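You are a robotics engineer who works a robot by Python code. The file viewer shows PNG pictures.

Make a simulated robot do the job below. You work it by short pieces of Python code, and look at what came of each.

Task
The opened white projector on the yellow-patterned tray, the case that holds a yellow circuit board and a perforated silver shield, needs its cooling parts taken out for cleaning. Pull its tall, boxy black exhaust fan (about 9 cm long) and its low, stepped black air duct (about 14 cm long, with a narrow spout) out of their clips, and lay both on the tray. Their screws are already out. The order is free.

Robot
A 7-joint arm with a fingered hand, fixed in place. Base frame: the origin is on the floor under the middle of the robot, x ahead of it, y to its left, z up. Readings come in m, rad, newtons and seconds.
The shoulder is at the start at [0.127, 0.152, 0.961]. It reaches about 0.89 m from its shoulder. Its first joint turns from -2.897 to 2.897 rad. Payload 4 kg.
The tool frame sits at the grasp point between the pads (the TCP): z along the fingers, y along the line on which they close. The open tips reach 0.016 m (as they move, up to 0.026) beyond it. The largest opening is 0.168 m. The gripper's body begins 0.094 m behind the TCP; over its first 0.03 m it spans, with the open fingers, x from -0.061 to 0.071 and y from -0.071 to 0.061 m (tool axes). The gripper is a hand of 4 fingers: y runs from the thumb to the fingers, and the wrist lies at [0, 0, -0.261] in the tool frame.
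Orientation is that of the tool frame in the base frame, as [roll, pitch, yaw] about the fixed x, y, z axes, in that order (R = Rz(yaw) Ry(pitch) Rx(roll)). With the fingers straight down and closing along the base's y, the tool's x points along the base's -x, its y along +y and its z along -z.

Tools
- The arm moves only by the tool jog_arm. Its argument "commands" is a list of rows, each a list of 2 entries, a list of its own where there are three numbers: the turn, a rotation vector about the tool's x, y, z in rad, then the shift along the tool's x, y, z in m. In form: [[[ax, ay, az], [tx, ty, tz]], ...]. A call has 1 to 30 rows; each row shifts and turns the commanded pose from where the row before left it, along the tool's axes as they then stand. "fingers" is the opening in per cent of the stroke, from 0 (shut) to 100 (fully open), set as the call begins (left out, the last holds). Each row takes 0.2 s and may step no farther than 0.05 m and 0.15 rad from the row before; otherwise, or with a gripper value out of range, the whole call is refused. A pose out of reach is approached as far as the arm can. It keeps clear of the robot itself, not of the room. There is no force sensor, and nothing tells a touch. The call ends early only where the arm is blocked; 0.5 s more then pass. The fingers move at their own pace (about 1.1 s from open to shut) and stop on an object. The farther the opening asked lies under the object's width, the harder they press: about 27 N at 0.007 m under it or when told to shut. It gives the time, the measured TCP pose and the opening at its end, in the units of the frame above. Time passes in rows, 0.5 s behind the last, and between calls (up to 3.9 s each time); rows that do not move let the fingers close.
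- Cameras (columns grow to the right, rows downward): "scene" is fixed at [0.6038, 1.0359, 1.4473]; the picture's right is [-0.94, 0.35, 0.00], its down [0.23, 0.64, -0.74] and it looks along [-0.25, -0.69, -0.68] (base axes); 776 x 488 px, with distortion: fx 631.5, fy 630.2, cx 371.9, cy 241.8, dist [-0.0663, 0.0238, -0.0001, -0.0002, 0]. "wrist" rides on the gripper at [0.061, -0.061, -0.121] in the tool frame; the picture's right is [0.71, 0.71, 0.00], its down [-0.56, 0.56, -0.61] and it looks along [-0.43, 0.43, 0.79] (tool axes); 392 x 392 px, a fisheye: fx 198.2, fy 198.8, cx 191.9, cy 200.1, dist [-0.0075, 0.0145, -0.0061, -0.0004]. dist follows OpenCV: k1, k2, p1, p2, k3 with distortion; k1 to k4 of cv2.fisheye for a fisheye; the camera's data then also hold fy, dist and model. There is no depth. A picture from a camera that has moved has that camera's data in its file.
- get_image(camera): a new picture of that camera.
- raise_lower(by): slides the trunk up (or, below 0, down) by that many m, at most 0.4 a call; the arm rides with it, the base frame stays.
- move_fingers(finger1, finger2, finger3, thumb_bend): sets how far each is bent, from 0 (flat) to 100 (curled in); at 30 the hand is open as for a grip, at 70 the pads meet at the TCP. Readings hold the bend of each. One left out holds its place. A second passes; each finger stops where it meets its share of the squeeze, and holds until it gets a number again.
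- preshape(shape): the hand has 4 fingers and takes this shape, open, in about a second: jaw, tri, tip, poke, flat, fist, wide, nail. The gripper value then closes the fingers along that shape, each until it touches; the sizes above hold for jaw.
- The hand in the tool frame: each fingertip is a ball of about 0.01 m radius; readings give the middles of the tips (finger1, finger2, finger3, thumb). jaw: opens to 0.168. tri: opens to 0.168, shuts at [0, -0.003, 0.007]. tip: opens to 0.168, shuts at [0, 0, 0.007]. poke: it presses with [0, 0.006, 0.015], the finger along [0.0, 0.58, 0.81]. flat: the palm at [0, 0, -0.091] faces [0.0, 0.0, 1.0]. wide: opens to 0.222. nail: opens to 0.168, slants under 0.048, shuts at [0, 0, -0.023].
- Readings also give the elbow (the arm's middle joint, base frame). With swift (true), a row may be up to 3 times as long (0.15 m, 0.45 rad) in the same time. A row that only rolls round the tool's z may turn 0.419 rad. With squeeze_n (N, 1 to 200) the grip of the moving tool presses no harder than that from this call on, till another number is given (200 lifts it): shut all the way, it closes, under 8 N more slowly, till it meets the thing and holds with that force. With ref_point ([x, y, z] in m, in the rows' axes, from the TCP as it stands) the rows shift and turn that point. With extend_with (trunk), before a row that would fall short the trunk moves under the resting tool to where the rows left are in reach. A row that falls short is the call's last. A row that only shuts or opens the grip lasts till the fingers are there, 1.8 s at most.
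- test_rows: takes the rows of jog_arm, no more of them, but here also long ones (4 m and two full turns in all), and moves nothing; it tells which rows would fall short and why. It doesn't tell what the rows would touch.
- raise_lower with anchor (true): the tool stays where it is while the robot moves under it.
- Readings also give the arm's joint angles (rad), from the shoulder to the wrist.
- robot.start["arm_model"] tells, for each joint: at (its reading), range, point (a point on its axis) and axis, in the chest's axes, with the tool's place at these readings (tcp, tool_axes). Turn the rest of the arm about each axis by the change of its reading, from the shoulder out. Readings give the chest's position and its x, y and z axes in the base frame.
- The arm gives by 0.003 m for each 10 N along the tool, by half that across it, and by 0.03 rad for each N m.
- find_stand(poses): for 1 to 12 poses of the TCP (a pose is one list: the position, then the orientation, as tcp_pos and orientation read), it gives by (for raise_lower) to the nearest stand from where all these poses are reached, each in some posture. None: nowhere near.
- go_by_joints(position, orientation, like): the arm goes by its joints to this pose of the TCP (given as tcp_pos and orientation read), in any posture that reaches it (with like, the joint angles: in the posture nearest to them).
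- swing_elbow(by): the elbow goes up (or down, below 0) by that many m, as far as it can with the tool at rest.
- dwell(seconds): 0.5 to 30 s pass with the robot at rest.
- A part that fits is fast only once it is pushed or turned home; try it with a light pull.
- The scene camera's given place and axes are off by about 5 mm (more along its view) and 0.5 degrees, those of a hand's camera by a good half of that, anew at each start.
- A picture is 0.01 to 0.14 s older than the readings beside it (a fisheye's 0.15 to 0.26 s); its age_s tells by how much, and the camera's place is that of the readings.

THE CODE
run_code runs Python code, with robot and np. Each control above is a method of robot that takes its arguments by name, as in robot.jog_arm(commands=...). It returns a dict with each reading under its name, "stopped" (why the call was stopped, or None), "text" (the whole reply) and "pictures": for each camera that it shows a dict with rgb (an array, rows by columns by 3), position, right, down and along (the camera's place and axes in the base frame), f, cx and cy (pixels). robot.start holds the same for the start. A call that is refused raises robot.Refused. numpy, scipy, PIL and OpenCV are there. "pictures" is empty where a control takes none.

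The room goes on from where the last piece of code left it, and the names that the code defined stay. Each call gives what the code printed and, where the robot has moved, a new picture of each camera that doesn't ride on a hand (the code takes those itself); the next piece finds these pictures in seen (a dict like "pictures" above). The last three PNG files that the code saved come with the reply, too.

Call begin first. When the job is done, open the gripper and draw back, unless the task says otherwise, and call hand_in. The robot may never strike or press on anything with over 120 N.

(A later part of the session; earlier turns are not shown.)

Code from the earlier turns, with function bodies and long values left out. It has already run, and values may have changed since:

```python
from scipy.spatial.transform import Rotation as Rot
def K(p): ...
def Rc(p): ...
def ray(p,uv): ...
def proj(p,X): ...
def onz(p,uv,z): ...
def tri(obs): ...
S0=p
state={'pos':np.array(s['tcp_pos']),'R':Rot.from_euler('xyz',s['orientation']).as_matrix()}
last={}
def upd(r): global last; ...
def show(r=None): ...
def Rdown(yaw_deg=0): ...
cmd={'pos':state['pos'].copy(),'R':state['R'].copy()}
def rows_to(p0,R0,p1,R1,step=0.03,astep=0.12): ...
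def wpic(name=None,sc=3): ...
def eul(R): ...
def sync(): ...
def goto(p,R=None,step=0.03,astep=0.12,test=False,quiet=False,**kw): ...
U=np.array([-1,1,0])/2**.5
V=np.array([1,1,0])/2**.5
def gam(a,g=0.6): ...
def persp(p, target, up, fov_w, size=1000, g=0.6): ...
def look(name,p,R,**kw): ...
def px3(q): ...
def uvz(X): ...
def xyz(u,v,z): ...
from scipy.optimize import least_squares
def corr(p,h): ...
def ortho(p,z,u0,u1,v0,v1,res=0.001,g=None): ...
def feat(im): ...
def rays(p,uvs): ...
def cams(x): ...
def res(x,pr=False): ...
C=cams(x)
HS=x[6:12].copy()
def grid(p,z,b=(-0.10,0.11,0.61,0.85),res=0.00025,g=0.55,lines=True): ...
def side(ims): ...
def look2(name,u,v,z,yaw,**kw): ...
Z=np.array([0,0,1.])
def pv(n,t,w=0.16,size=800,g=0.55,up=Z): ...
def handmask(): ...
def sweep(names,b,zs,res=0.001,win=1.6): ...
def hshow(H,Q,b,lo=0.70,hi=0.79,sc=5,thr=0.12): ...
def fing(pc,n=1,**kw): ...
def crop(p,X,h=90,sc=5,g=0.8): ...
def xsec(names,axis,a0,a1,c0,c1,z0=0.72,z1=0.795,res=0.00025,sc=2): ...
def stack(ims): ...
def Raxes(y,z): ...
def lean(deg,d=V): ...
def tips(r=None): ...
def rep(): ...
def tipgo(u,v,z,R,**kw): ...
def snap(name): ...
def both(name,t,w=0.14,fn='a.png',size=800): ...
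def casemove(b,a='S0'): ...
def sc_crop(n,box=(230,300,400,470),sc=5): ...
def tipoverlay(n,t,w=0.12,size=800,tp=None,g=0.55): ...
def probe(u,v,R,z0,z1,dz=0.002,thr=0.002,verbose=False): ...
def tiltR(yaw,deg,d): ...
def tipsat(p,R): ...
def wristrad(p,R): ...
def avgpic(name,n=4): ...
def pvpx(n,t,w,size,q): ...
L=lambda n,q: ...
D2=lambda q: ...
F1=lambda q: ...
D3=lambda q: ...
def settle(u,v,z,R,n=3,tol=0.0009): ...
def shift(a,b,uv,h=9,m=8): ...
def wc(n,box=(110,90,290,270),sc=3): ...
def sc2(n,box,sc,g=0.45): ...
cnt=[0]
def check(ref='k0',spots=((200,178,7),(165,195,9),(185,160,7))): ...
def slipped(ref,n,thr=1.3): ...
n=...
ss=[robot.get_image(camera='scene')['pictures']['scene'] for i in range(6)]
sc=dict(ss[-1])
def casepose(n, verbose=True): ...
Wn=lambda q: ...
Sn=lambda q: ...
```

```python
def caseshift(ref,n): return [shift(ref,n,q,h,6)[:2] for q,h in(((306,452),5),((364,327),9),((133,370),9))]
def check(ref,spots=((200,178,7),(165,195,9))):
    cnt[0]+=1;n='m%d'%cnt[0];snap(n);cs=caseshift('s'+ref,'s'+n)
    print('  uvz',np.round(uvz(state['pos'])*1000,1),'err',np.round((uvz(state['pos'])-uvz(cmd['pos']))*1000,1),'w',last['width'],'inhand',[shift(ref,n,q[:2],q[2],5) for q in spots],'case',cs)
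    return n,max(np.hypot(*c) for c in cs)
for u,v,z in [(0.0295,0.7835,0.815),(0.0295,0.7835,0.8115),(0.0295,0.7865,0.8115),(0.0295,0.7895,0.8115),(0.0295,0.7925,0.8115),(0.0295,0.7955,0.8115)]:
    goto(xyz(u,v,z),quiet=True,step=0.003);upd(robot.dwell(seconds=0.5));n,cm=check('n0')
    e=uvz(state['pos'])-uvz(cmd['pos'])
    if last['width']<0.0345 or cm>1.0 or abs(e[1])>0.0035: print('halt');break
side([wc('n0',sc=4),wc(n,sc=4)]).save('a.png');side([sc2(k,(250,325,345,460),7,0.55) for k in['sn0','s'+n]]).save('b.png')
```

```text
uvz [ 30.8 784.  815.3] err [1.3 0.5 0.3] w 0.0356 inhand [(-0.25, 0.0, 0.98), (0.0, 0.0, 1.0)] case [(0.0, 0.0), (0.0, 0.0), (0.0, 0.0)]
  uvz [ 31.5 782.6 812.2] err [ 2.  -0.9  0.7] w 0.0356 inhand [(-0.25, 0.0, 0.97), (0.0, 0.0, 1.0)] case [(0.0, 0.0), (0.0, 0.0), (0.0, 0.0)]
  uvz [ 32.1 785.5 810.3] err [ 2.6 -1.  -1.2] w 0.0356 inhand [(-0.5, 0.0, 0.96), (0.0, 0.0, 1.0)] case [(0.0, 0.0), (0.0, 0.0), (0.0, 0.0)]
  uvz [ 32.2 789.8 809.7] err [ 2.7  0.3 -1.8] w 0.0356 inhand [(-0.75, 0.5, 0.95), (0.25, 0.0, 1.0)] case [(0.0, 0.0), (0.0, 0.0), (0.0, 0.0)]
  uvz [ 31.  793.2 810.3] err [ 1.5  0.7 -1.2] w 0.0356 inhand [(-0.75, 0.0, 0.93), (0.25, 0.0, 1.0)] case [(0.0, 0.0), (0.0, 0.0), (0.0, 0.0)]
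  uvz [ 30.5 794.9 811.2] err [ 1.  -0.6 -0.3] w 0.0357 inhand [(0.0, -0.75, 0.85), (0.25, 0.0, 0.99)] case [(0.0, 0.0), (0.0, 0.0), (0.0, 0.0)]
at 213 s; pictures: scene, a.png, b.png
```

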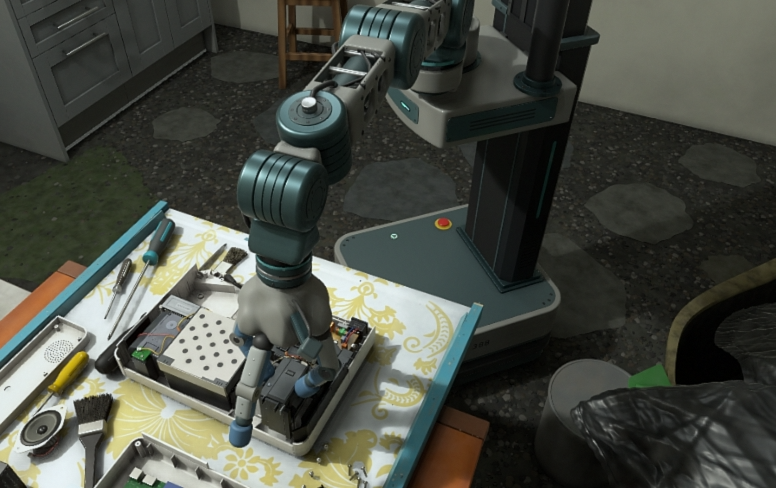

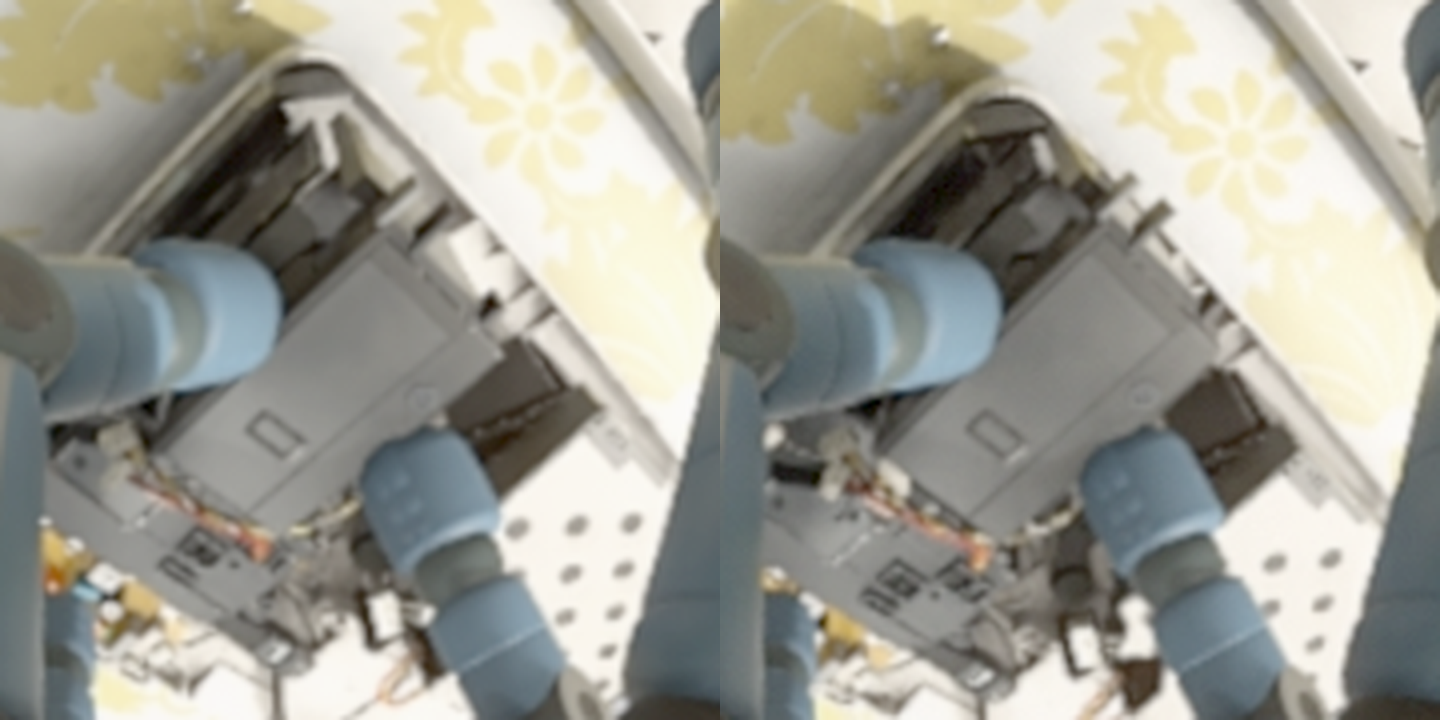

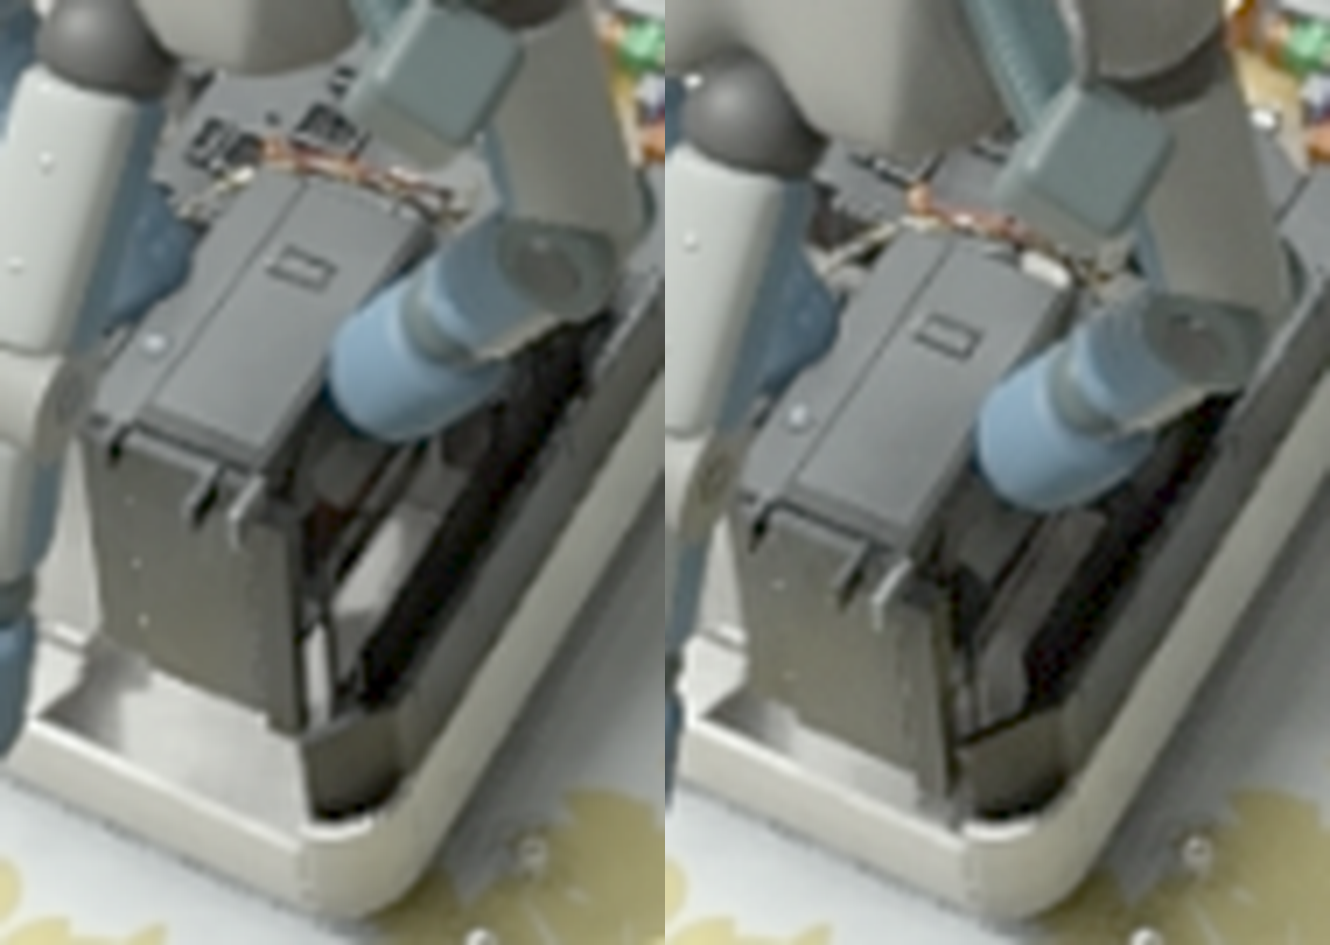

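```python
def avgsnap(name,k=5):
    avgpic(name,k);ss=[robot.get_image(camera='scene')['pictures']['scene'] for i in range(k)];sc=dict(ss[-1]);sc['rgb']=np.mean([x['rgb'] for x in ss],0).round().astype(np.uint8);C['s'+name]=corr(sc,HS)
avgsnap('n1')
sc2('sn1',(250,325,360,460),9).save('a.png')
pv('n1',(0.04,0.785,0.78),0.13,1100,0.42).save('b.png')
```

```text
at 213 s; pictures: a.png, b.png
```

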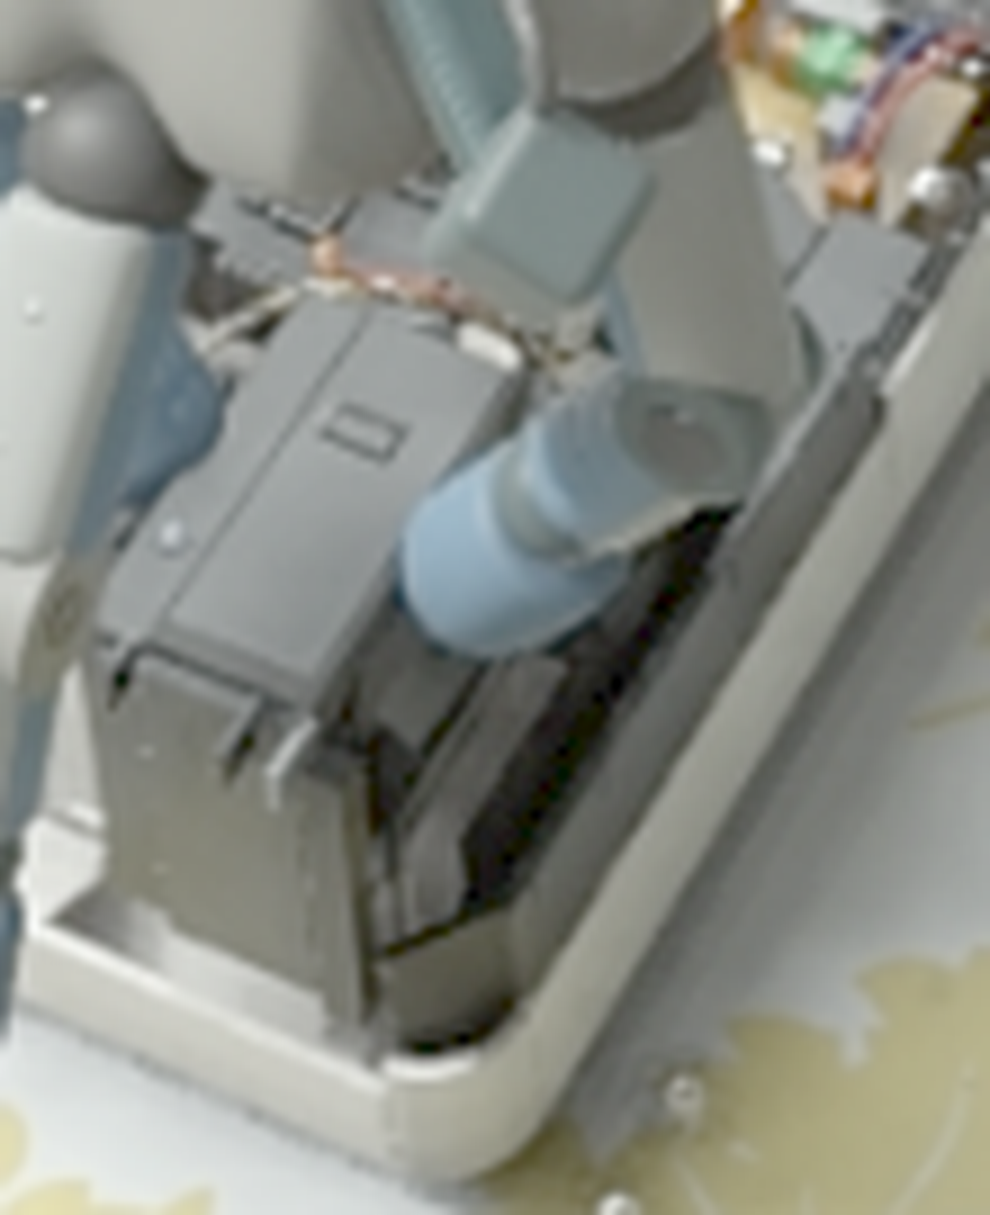

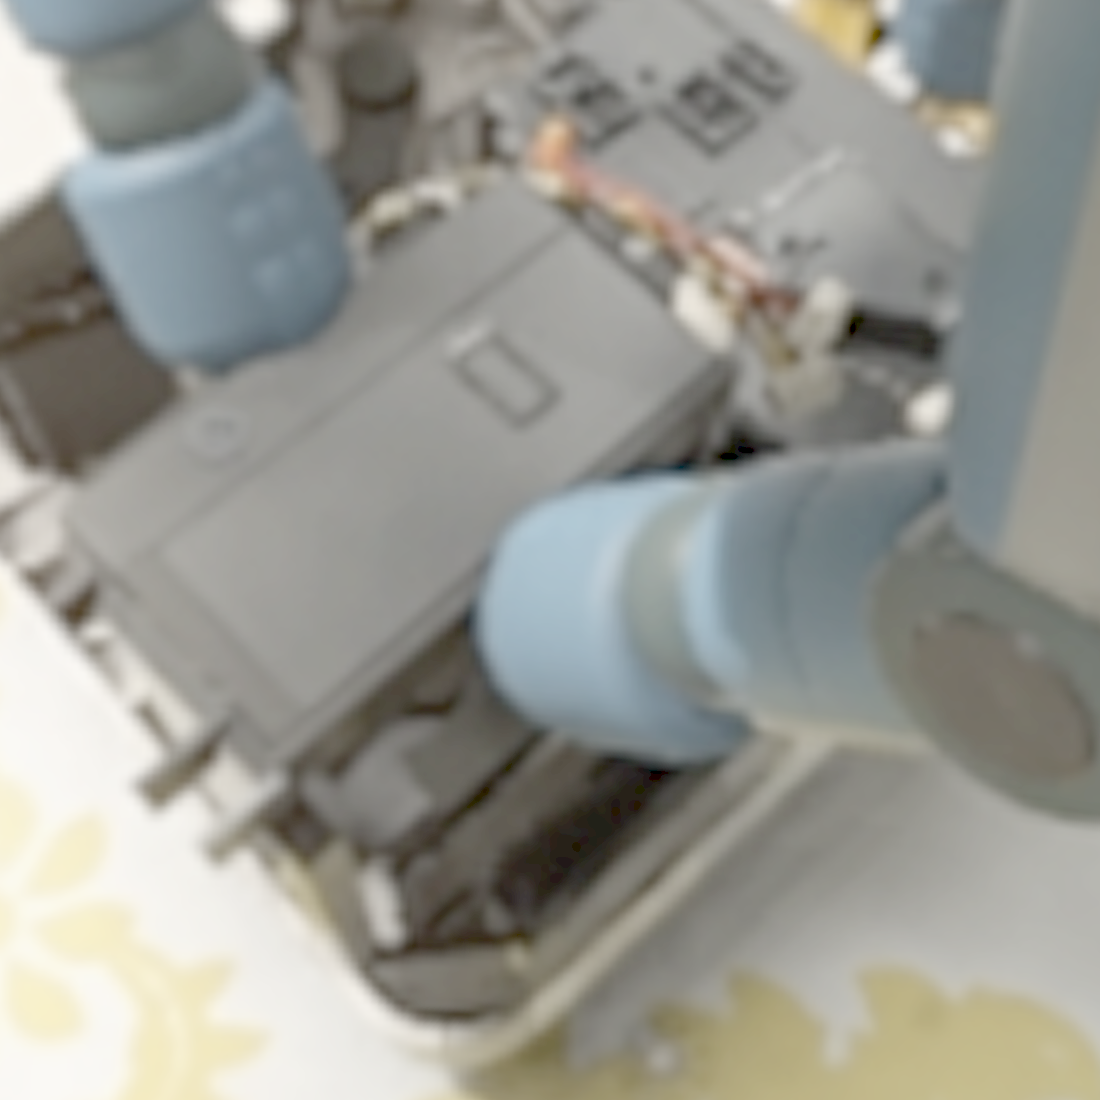

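```python
SP=((216,189,5),(179,200,7),(191,144,6))
for z in np.arange(0.814,0.835,0.0025):
    goto(xyz(0.0295,0.7955,z),quiet=True,step=0.003);upd(robot.dwell(seconds=0.5));n,cm=check('n1',SP)
    e=uvz(state['pos'])-uvz(cmd['pos']);sl=shift('n1',n,(191,144),6,5)
    if last['width']<0.0345 or cm>0.6 or e[2]<-0.003 or np.hypot(*sl[:2])>1.3: print('halt');break
side([wc('n1',sc=4),wc(n,sc=4)]).save('a.png');side([sc2(k,(250,315,345,460),7,0.55) for k in['sn1','s'+n]]).save('b.png')
```

```text
uvz [ 32.  796.3 813.9] err [ 2.5  0.8 -0.1] w 0.0357 inhand [(-0.25, 0.0, 0.95), (0.0, 0.25, 0.96), (-0.25, 0.25, 0.98)] case [(0.0, 0.0), (0.0, 0.0), (0.0, 0.0)]
  uvz [ 31.8 794.9 817.4] err [ 2.3 -0.6  0.9] w 0.0357 inhand [(0.0, 0.0, 0.96), (0.0, 0.25, 0.98), (-1.75, 3.25, 0.48)] case [(0.0, 0.0), (0.0, 0.0), (0.0, 0.0)]
halt
at 215 s; pictures: scene, a.png, b.png
```

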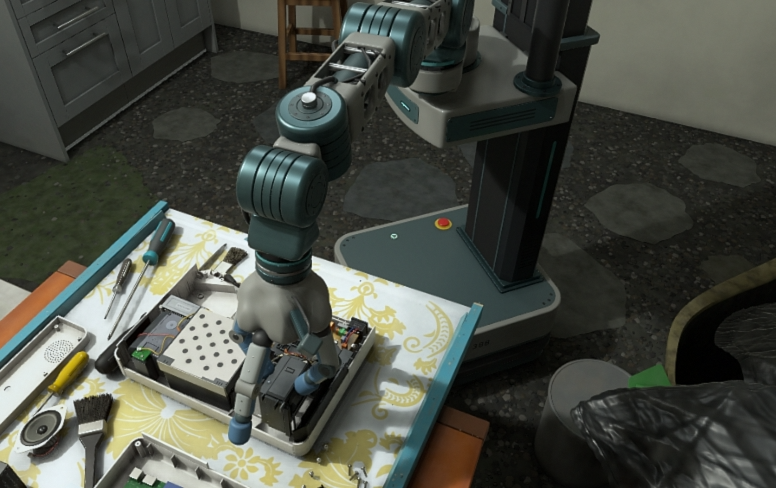

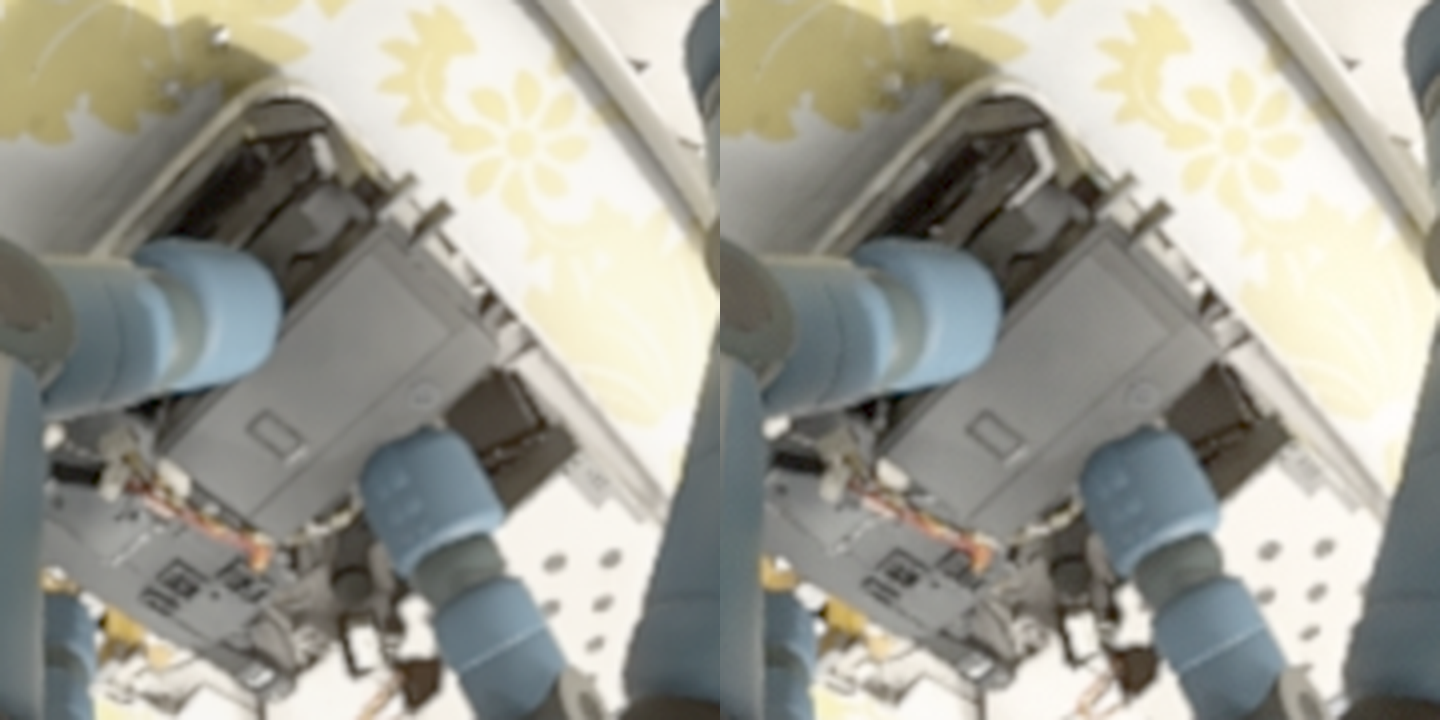

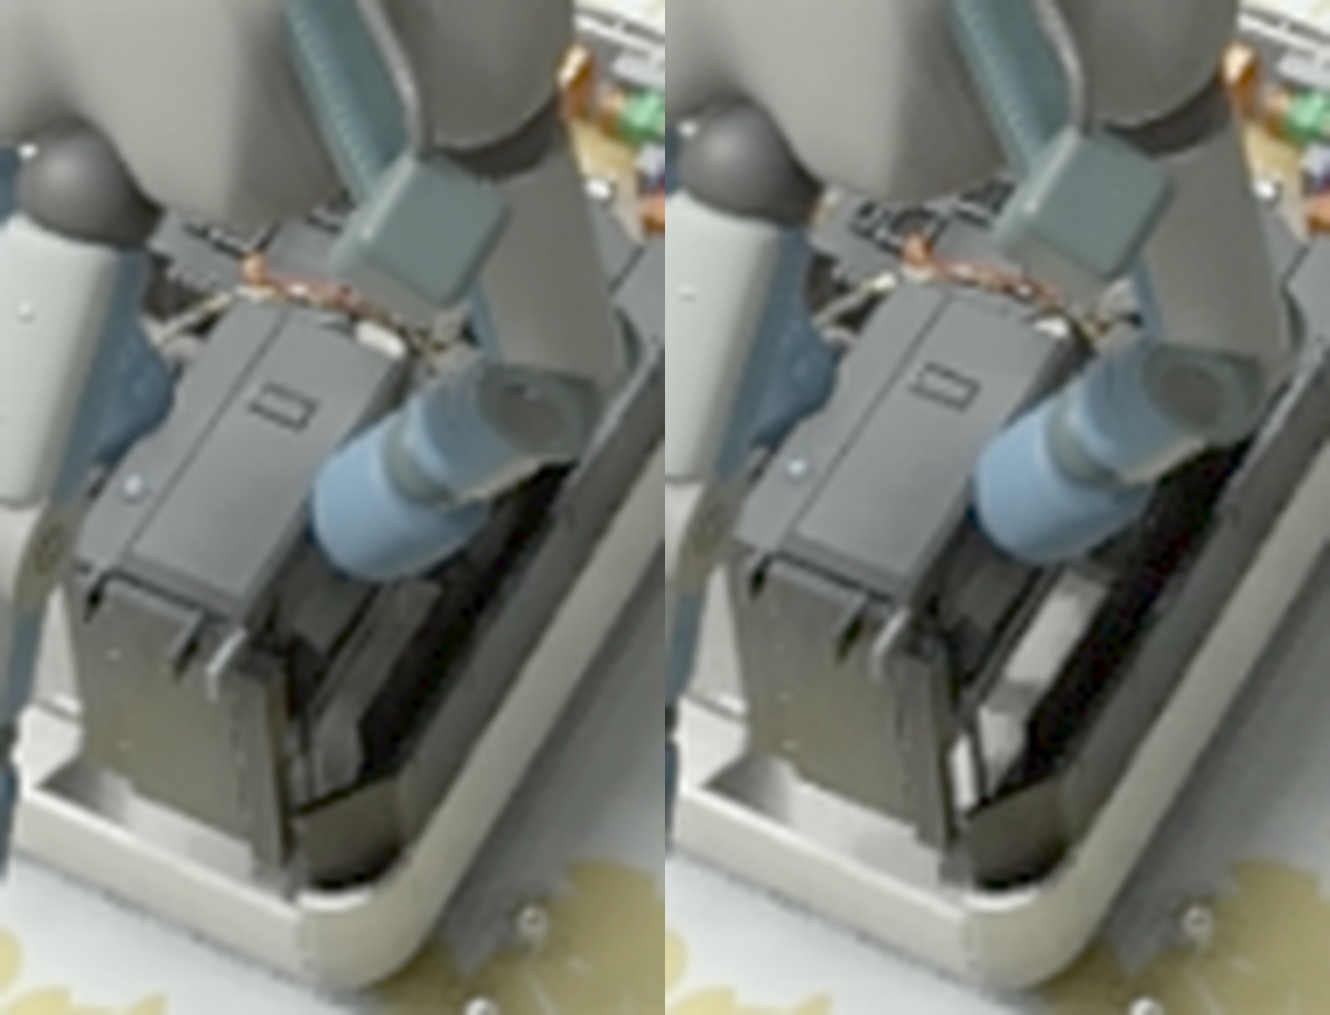

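```python
SP=((216,189,5),(179,200,7),(214,140,6))
for z in [0.819,0.8215,0.824,0.8265,0.829,0.832,0.835]:
    goto(xyz(0.0295,0.7955,z),quiet=True,step=0.003);upd(robot.dwell(seconds=0.5));n,cm=check('n1',SP)
    e=uvz(state['pos'])-uvz(cmd['pos']);sl=shift('n1',n,(179,200),7,5)
    if last['width']<0.0345 or cm>0.6 or e[2]<-0.0027 or np.hypot(*sl[:2])>1.0: print('halt');break
side([wc('n1',sc=4),wc(n,sc=4)]).save('a.png');side([sc2(k,(250,315,345,460),7,0.55) for k in['sn1','s'+n]]).save('b.png')
```

```text
uvz [ 31.3 795.7 820.9] err [1.8 0.2 1.9] w 0.0357 inhand [(0.0, 0.0, 0.96), (0.0, 0.25, 0.98), (-0.25, 0.0, 0.99)] case [(0.0, 0.0), (0.0, 0.0), (0.0, 0.0)]
  uvz [ 30.3 795.5 823.2] err [ 0.8 -0.   1.7] w 0.0357 inhand [(0.0, 0.0, 0.96), (0.0, 0.25, 0.98), (-0.25, 0.0, 0.98)] case [(0.0, 0.0), (0.0, 0.0), (0.0, 0.0)]
  uvz [ 32.1 795.6 825.4] err [2.6 0.1 1.4] w 0.0357 inhand [(0.0, 0.0, 0.95), (0.0, 0.25, 0.97), (-0.5, 0.25, 0.98)] case [(0.0, 0.0), (0.0, 0.0), (0.0, 0.0)]
  uvz [ 31.5 795.1 826.9] err [ 2.  -0.4  0.4] w 0.0357 inhand [(0.0, 0.0, 0.95), (0.0, 0.25, 0.97), (-0.5, 0.25, 0.99)] case [(0.0, 0.0), (0.0, 0.0), (0.0, 0.0)]
  uvz [ 32.2 796.3 829.9] err [2.7 0.8 0.9] w 0.0357 inhand [(0.0, -0.25, 0.95), (0.0, 0.25, 0.96), (-0.5, 0.0, 0.98)] case [(0.0, 0.0), (0.0, 0.0), (0.0, 0.0)]
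  uvz [ 31.3 796.1 832.9] err [1.8 0.6 0.9] w 0.0357 inhand [(0.0, -0.25, 0.96), (0.0, 0.25, 0.98), (-0.5, 0.25, 0.95)] case [(0.0, 0.0), (0.0, 0.0), (0.0, 0.0)]
  uvz [ 31.7 795.6 836.4] err [2.2 0.1 1.4] w 0.0357 inhand [(0.0, -0.25, 0.96), (0.0, 0.25, 0.98), (-0.5, 0.25, 0.97)] case [(0.0, 0.0), (0.0, 0.0), (0.0, 0.0)]
at 223 s; pictures: scene, a.png, b.png
```

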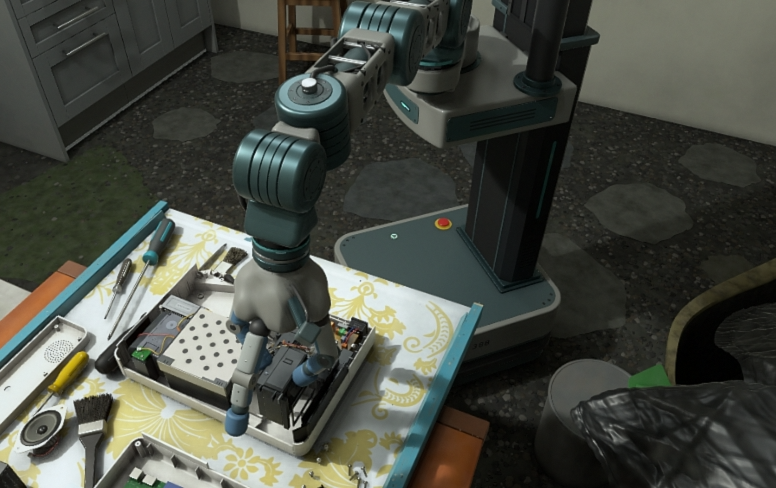

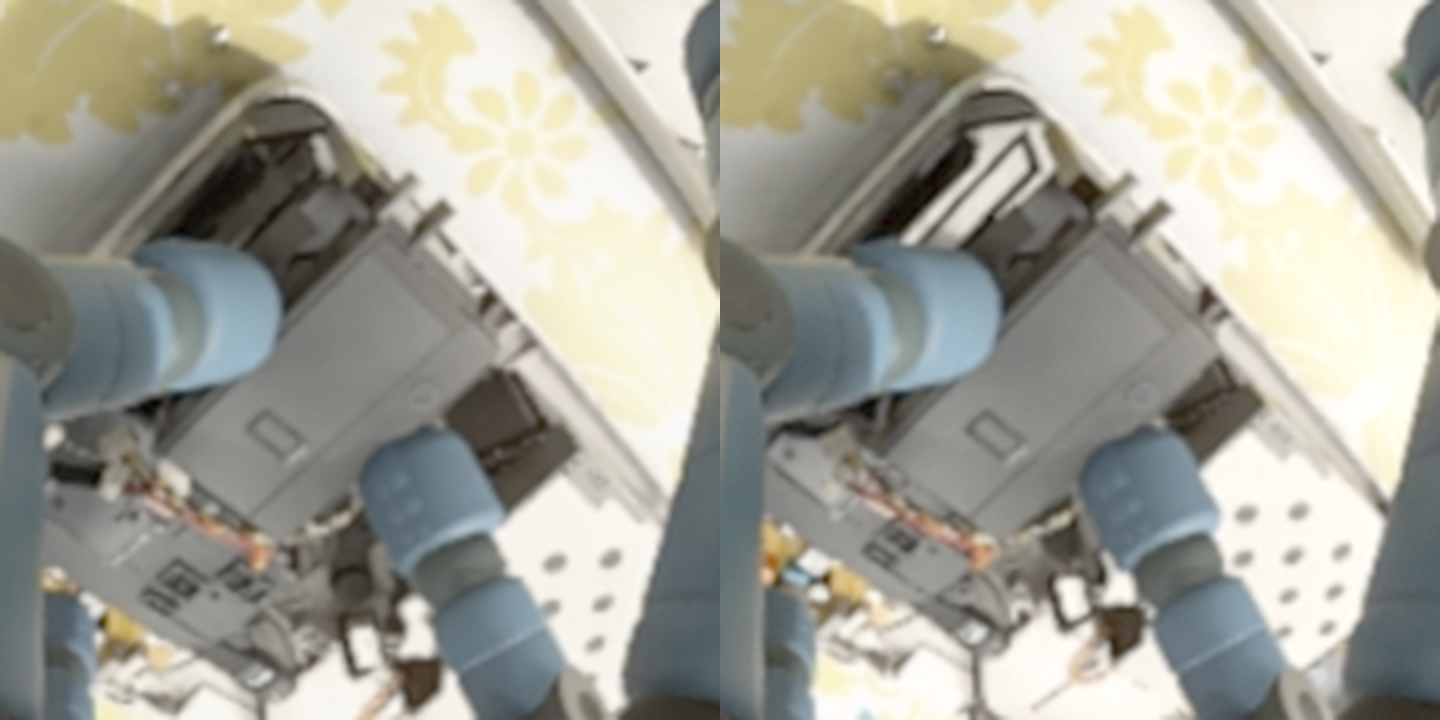

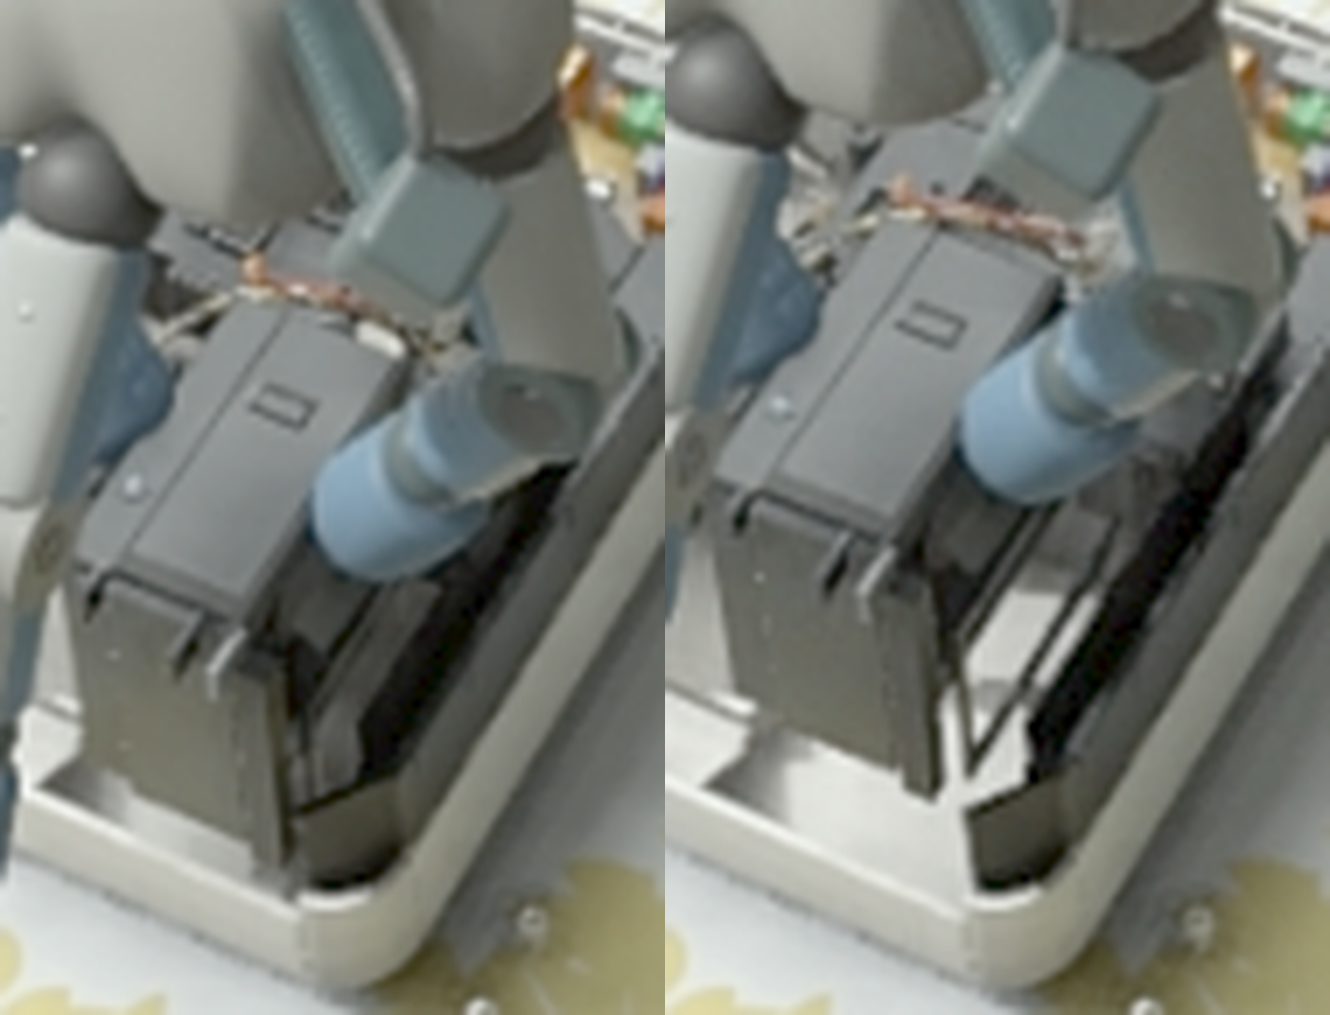

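```python
print(goto(xyz(0.0295,0.7955,0.86),test=True))
for v,z in [(0.7955,0.840),(0.7955,0.845),(0.7955,0.852),(0.794,0.860),(0.788,0.870),(0.778,0.880)]:
    goto(xyz(0.0295,v,z),quiet=True,step=0.004);n,cm=check('n1',SP)
    e=uvz(state['pos'])-uvz(cmd['pos']);sl=shift('n1',n,(179,200),7,5)
    if last['width']<0.0345 or cm>0.6 or e[2]<-0.0035 or np.hypot(*sl[:2])>1.0: print('halt');break
upd(robot.dwell(seconds=0.5));avgsnap('n2')
sc2('sn2',(235,290,365,460),7,0.5).save('a.png');pv('n2',(0.03,0.775,0.84),0.16,1000,0.45).save('b.png')
```

```text
every row is in reach
fingertips at the last pose, as now bent (base frame): [[0.608, 0.655, 0.872], [0.559, 0.568, 0.856], [0.474, 0.517, 0.839], [0.524, 0.603, 0.855]]
  uvz [ 31.2 795.4 840.4] err [ 1.7 -0.1  0.4] w 0.0357 inhand [(0.0, -0.25, 0.96), (0.0, 0.25, 0.97), (-0.5, 0.25, 0.94)] case [(0.0, 0.0), (0.0, 0.0), (0.0, 0.0)]
  uvz [ 30.4 795.6 845.7] err [0.9 0.1 0.7] w 0.0357 inhand [(0.0, -0.25, 0.96), (0.0, 0.25, 0.98), (-0.5, 0.25, 0.96)] case [(0.0, 0.0), (0.0, 0.0), (0.0, 0.0)]
  uvz [ 33.5 795.9 852.9] err [4.  0.4 0.9] w 0.0357 inhand [(0.0, -0.25, 0.96), (0.0, 0.0, 0.98), (-0.5, 0.25, 0.95)] case [(0.0, 0.0), (0.0, 0.0), (0.0, 0.0)]
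  uvz [ 32.3 794.9 861.5] err [2.8 0.9 1.5] w 0.0357 inhand [(0.25, -0.25, 0.95), (0.0, 0.25, 0.98), (0.0, -0.25, 0.99)] case [(0.0, 0.0), (0.0, 0.0), (0.0, 0.0)]
  uvz [ 30.5 789.  871.1] err [1.  1.  1.1] w 0.0357 inhand [(-0.25, -0.25, 0.9), (0.0, 0.0, 0.98), (0.5, -0.75, 0.91)] case [(0.0, 0.0), (0.0, 0.0), (0.0, 0.0)]
  uvz [ 33.3 778.5 880.9] err [3.8 0.5 0.9] w 0.0357 inhand [(-5.0, 3.75, 0.68), (0.0, 0.0, 0.99), (-0.75, 0.5, 0.93)] case [(0.0, 0.0), (0.0, 0.0), (0.0, 0.0)]
at 229 s; pictures: scene, a.png, b.png
```

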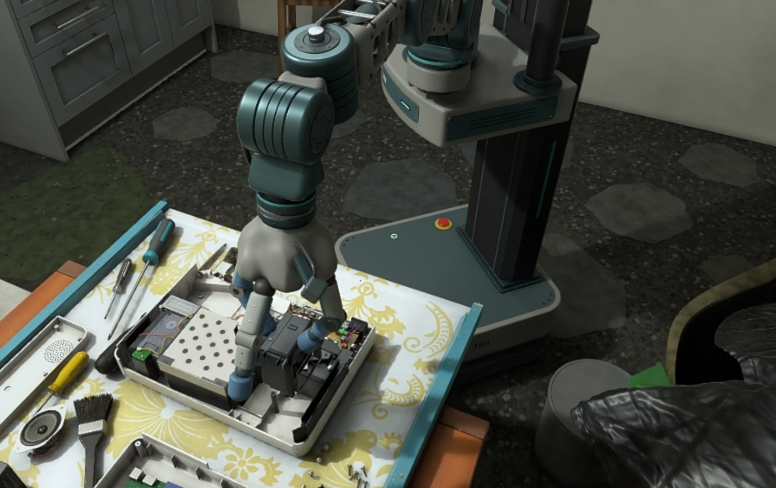

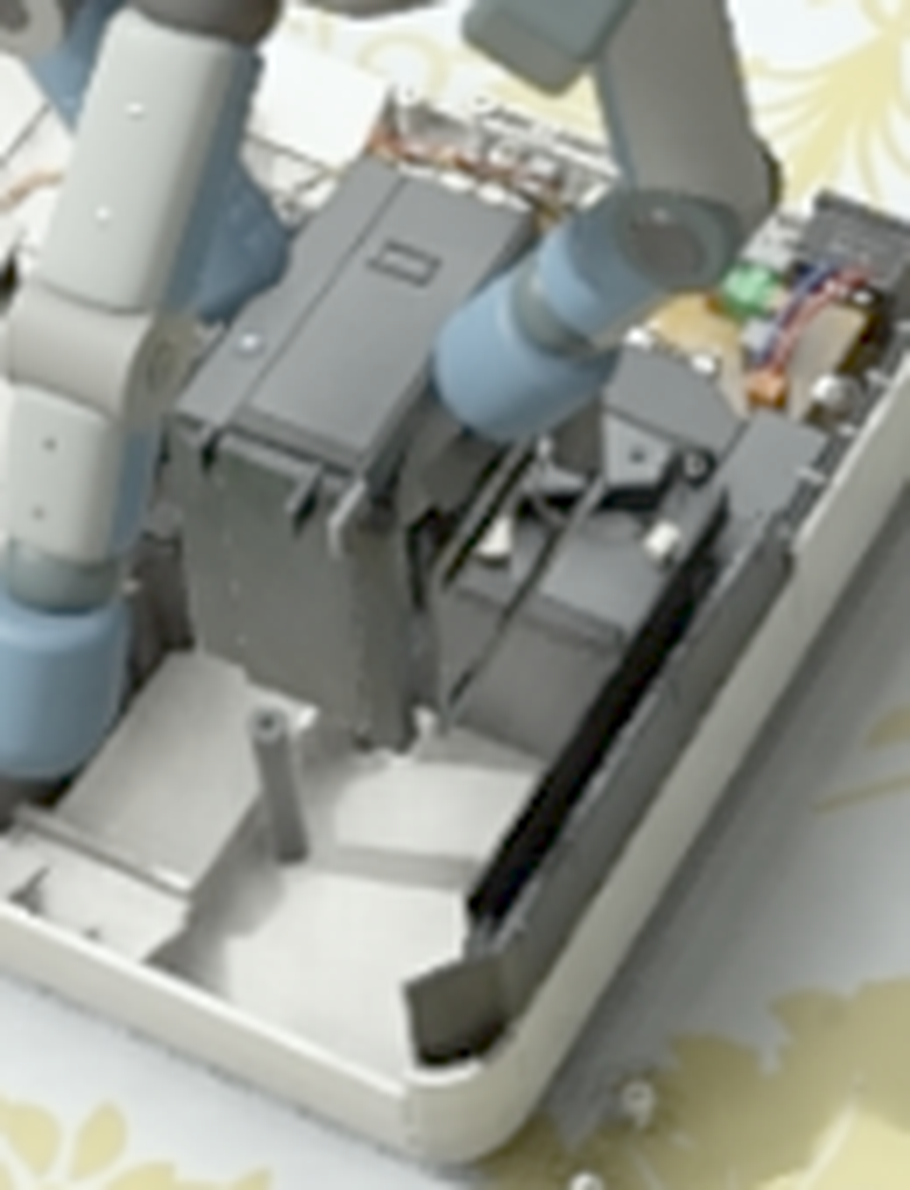

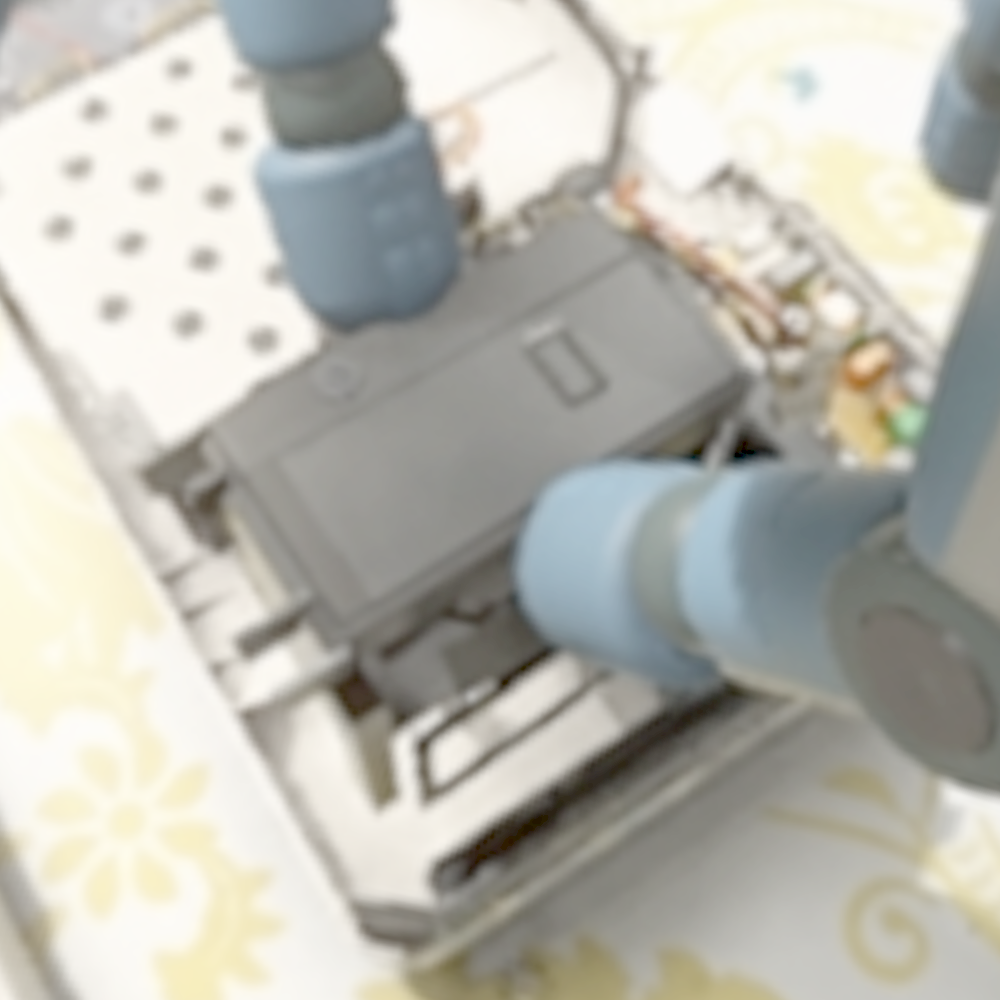

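```python
print(goto(xyz(0.119,0.572,0.885),test=True))
goto(xyz(0.04,0.75,0.888),quiet=True,step=0.008);check('n2',SP)
goto(xyz(0.119,0.572,0.885),quiet=True,step=0.012);check('n2',SP)
goto(xyz(0.119,0.572,0.80),quiet=True,step=0.008);upd(robot.dwell(seconds=0.5));n,_=check('n2',SP)
print(last['text'])
avgsnap('p0',3)
side([pv('p0',(0.119,0.572,0.75),0.2,800),pv('sp0',(0.119,0.572,0.75),0.2,800)]).save('a.png')
```

```text
every row is in reach
fingertips at the last pose, as now bent (base frame): [[0.387, 0.561, 0.898], [0.337, 0.474, 0.882], [0.253, 0.423, 0.865], [0.302, 0.508, 0.882]]
  uvz [ 43.  750.5 889.7] err [3.  0.5 1.7] w 0.0357 inhand [(5.0, -3.0, 0.9), (0.0, 0.0, 0.99), (-3.5, 2.0, 0.78)] case [(0.0, 0.0), (0.0, 0.0), (0.0, 0.0)]
  uvz [122.  572.8 886.9] err [3.  0.8 1.9] w 0.0357 inhand [(0.0, 0.0, 0.97), (0.25, 0.0, 0.94), (-4.25, 2.25, 0.79)] case [(0.0, 0.0), (0.0, 0.0), (0.0, 0.0)]
  uvz [122.  570.1 801.8] err [ 3.  -1.9  1.8] w 0.0357 inhand [(0.25, 0.0, 0.94), (0.25, 0.0, 0.93), (-0.25, 0.5, 0.95)] case [(0.0, 0.0), (0.0, 0.0), (0.0, 0.0)]
clock: 236.8
tcp_pos: [0.3168, 0.4894, 0.8018]
orientation: [3.141, -0.169, 0.8]
width: 0.0357
shape: tip
bend: [27.0, 63.0, 27.0, 62.0]
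fingertips: [[0.098, 0.0001, 0.0049], [0.0006, 0.0248, 0.0044], [-0.0974, -0.0003, 0.0055], [0.0003, -0.0241, 0.0047]]
joint angles: [-1.541, 0.616, 0.487, 1.957, 0.026, 0.531, 1.681]
elbow: [0.1601, 0.2914, 1.2543]
trunk travel left (down, up): [-0.525, 0.065]
chest position: [-0.0001, 0.0003, 1.0421]
chest axes: [[1.0, 0.0, 0.0], [0.0, 1.0, -0.0003], [0.0, 0.0003, 1.0]]
at 237 s; pictures: scene, a.png
```

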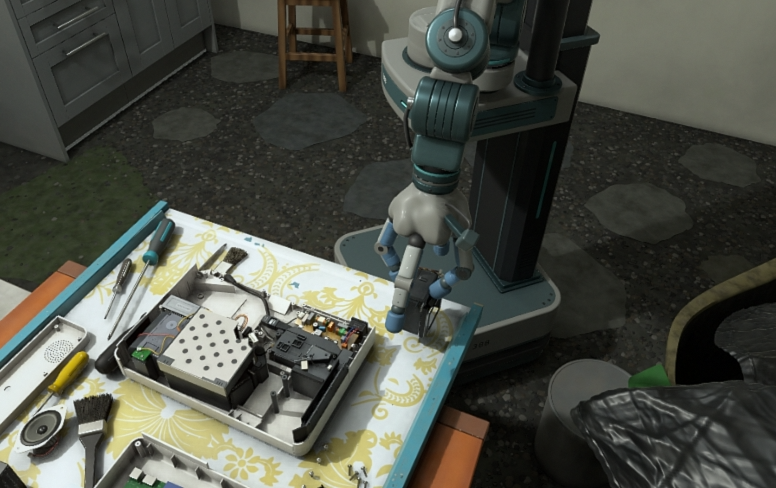

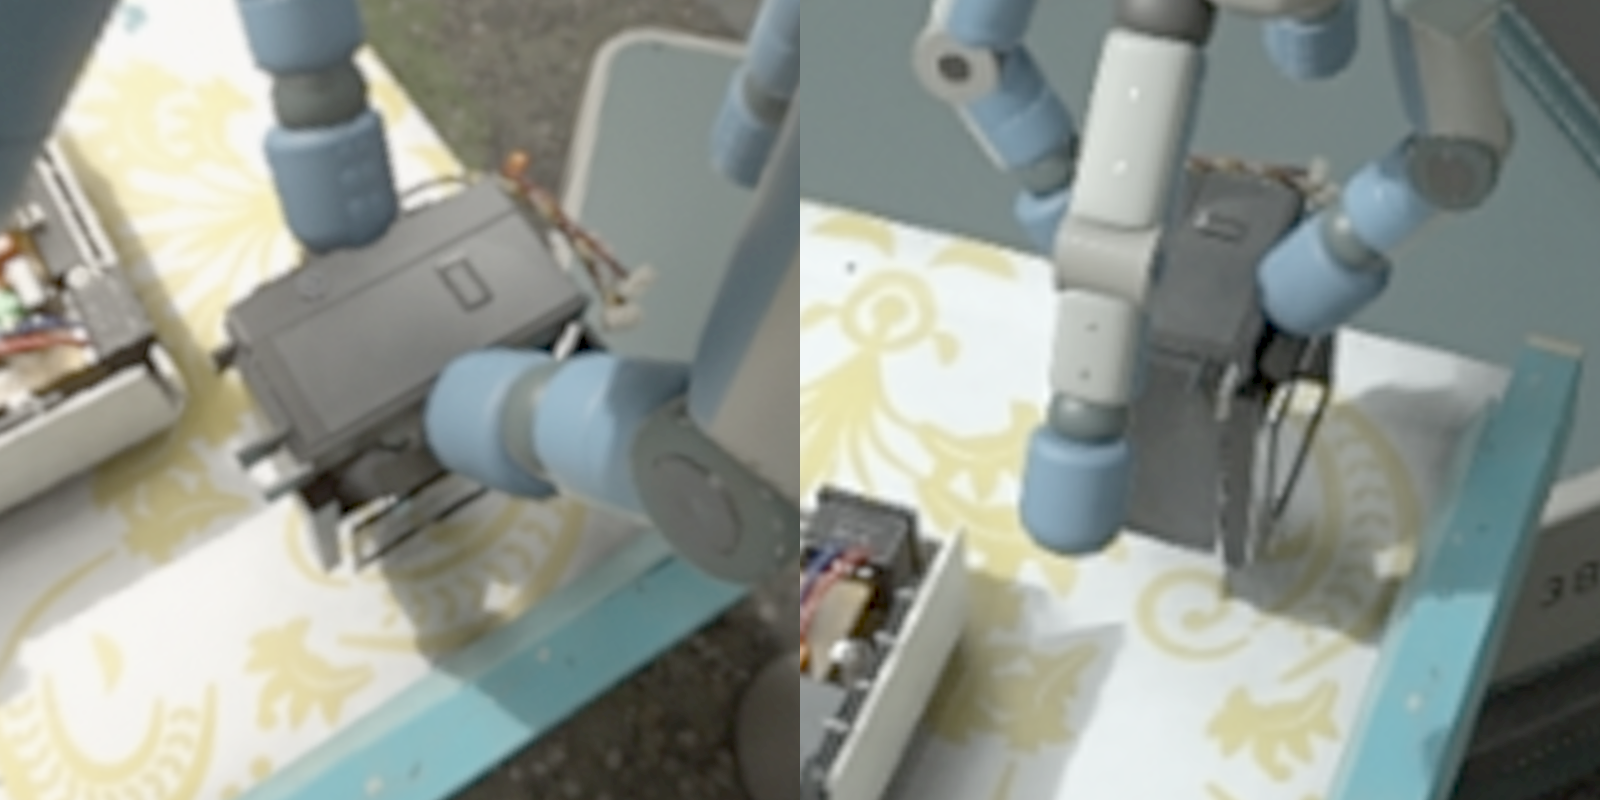

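```python
sync()
for z in [0.79,0.782,0.777,0.774,0.771,0.769,0.767,0.765,0.763,0.761]:
    goto(xyz(0.118,0.574,z),quiet=True,step=0.004);upd(robot.dwell(seconds=0.5));n,cm=check('p0',SP[1:2])
    e=uvz(state['pos'])-uvz(cmd['pos']);sl=shift('p0',n,(179,200),7,5)
    if e[2]>0.0022 or np.hypot(*sl[:2])>1.2: print('contact');break
side([pv(n,(0.119,0.572,0.74),0.17,800),pv('s'+n,(0.119,0.572,0.74),0.17,800)]).save('a.png')
```

```text
uvz [118.1 576.7 791.9] err [0.1 2.7 1.9] w 0.0357 inhand [(0.0, 0.0, 1.0)] case [(0.0, 0.0), (0.0, 0.0), (0.0, 0.0)]
  uvz [118.8 576.  782.9] err [0.8 2.  0.9] w 0.0357 inhand [(0.0, 0.0, 1.0)] case [(0.0, 0.0), (0.0, 0.0), (0.0, 0.0)]
  uvz [118.8 576.6 779.5] err [0.8 2.6 2.5] w 0.0357 inhand [(0.0, 0.0, 1.0)] case [(0.0, 0.0), (0.0, 0.0), (0.0, 0.0)]
contact
at 241 s; pictures: scene, a.png
```

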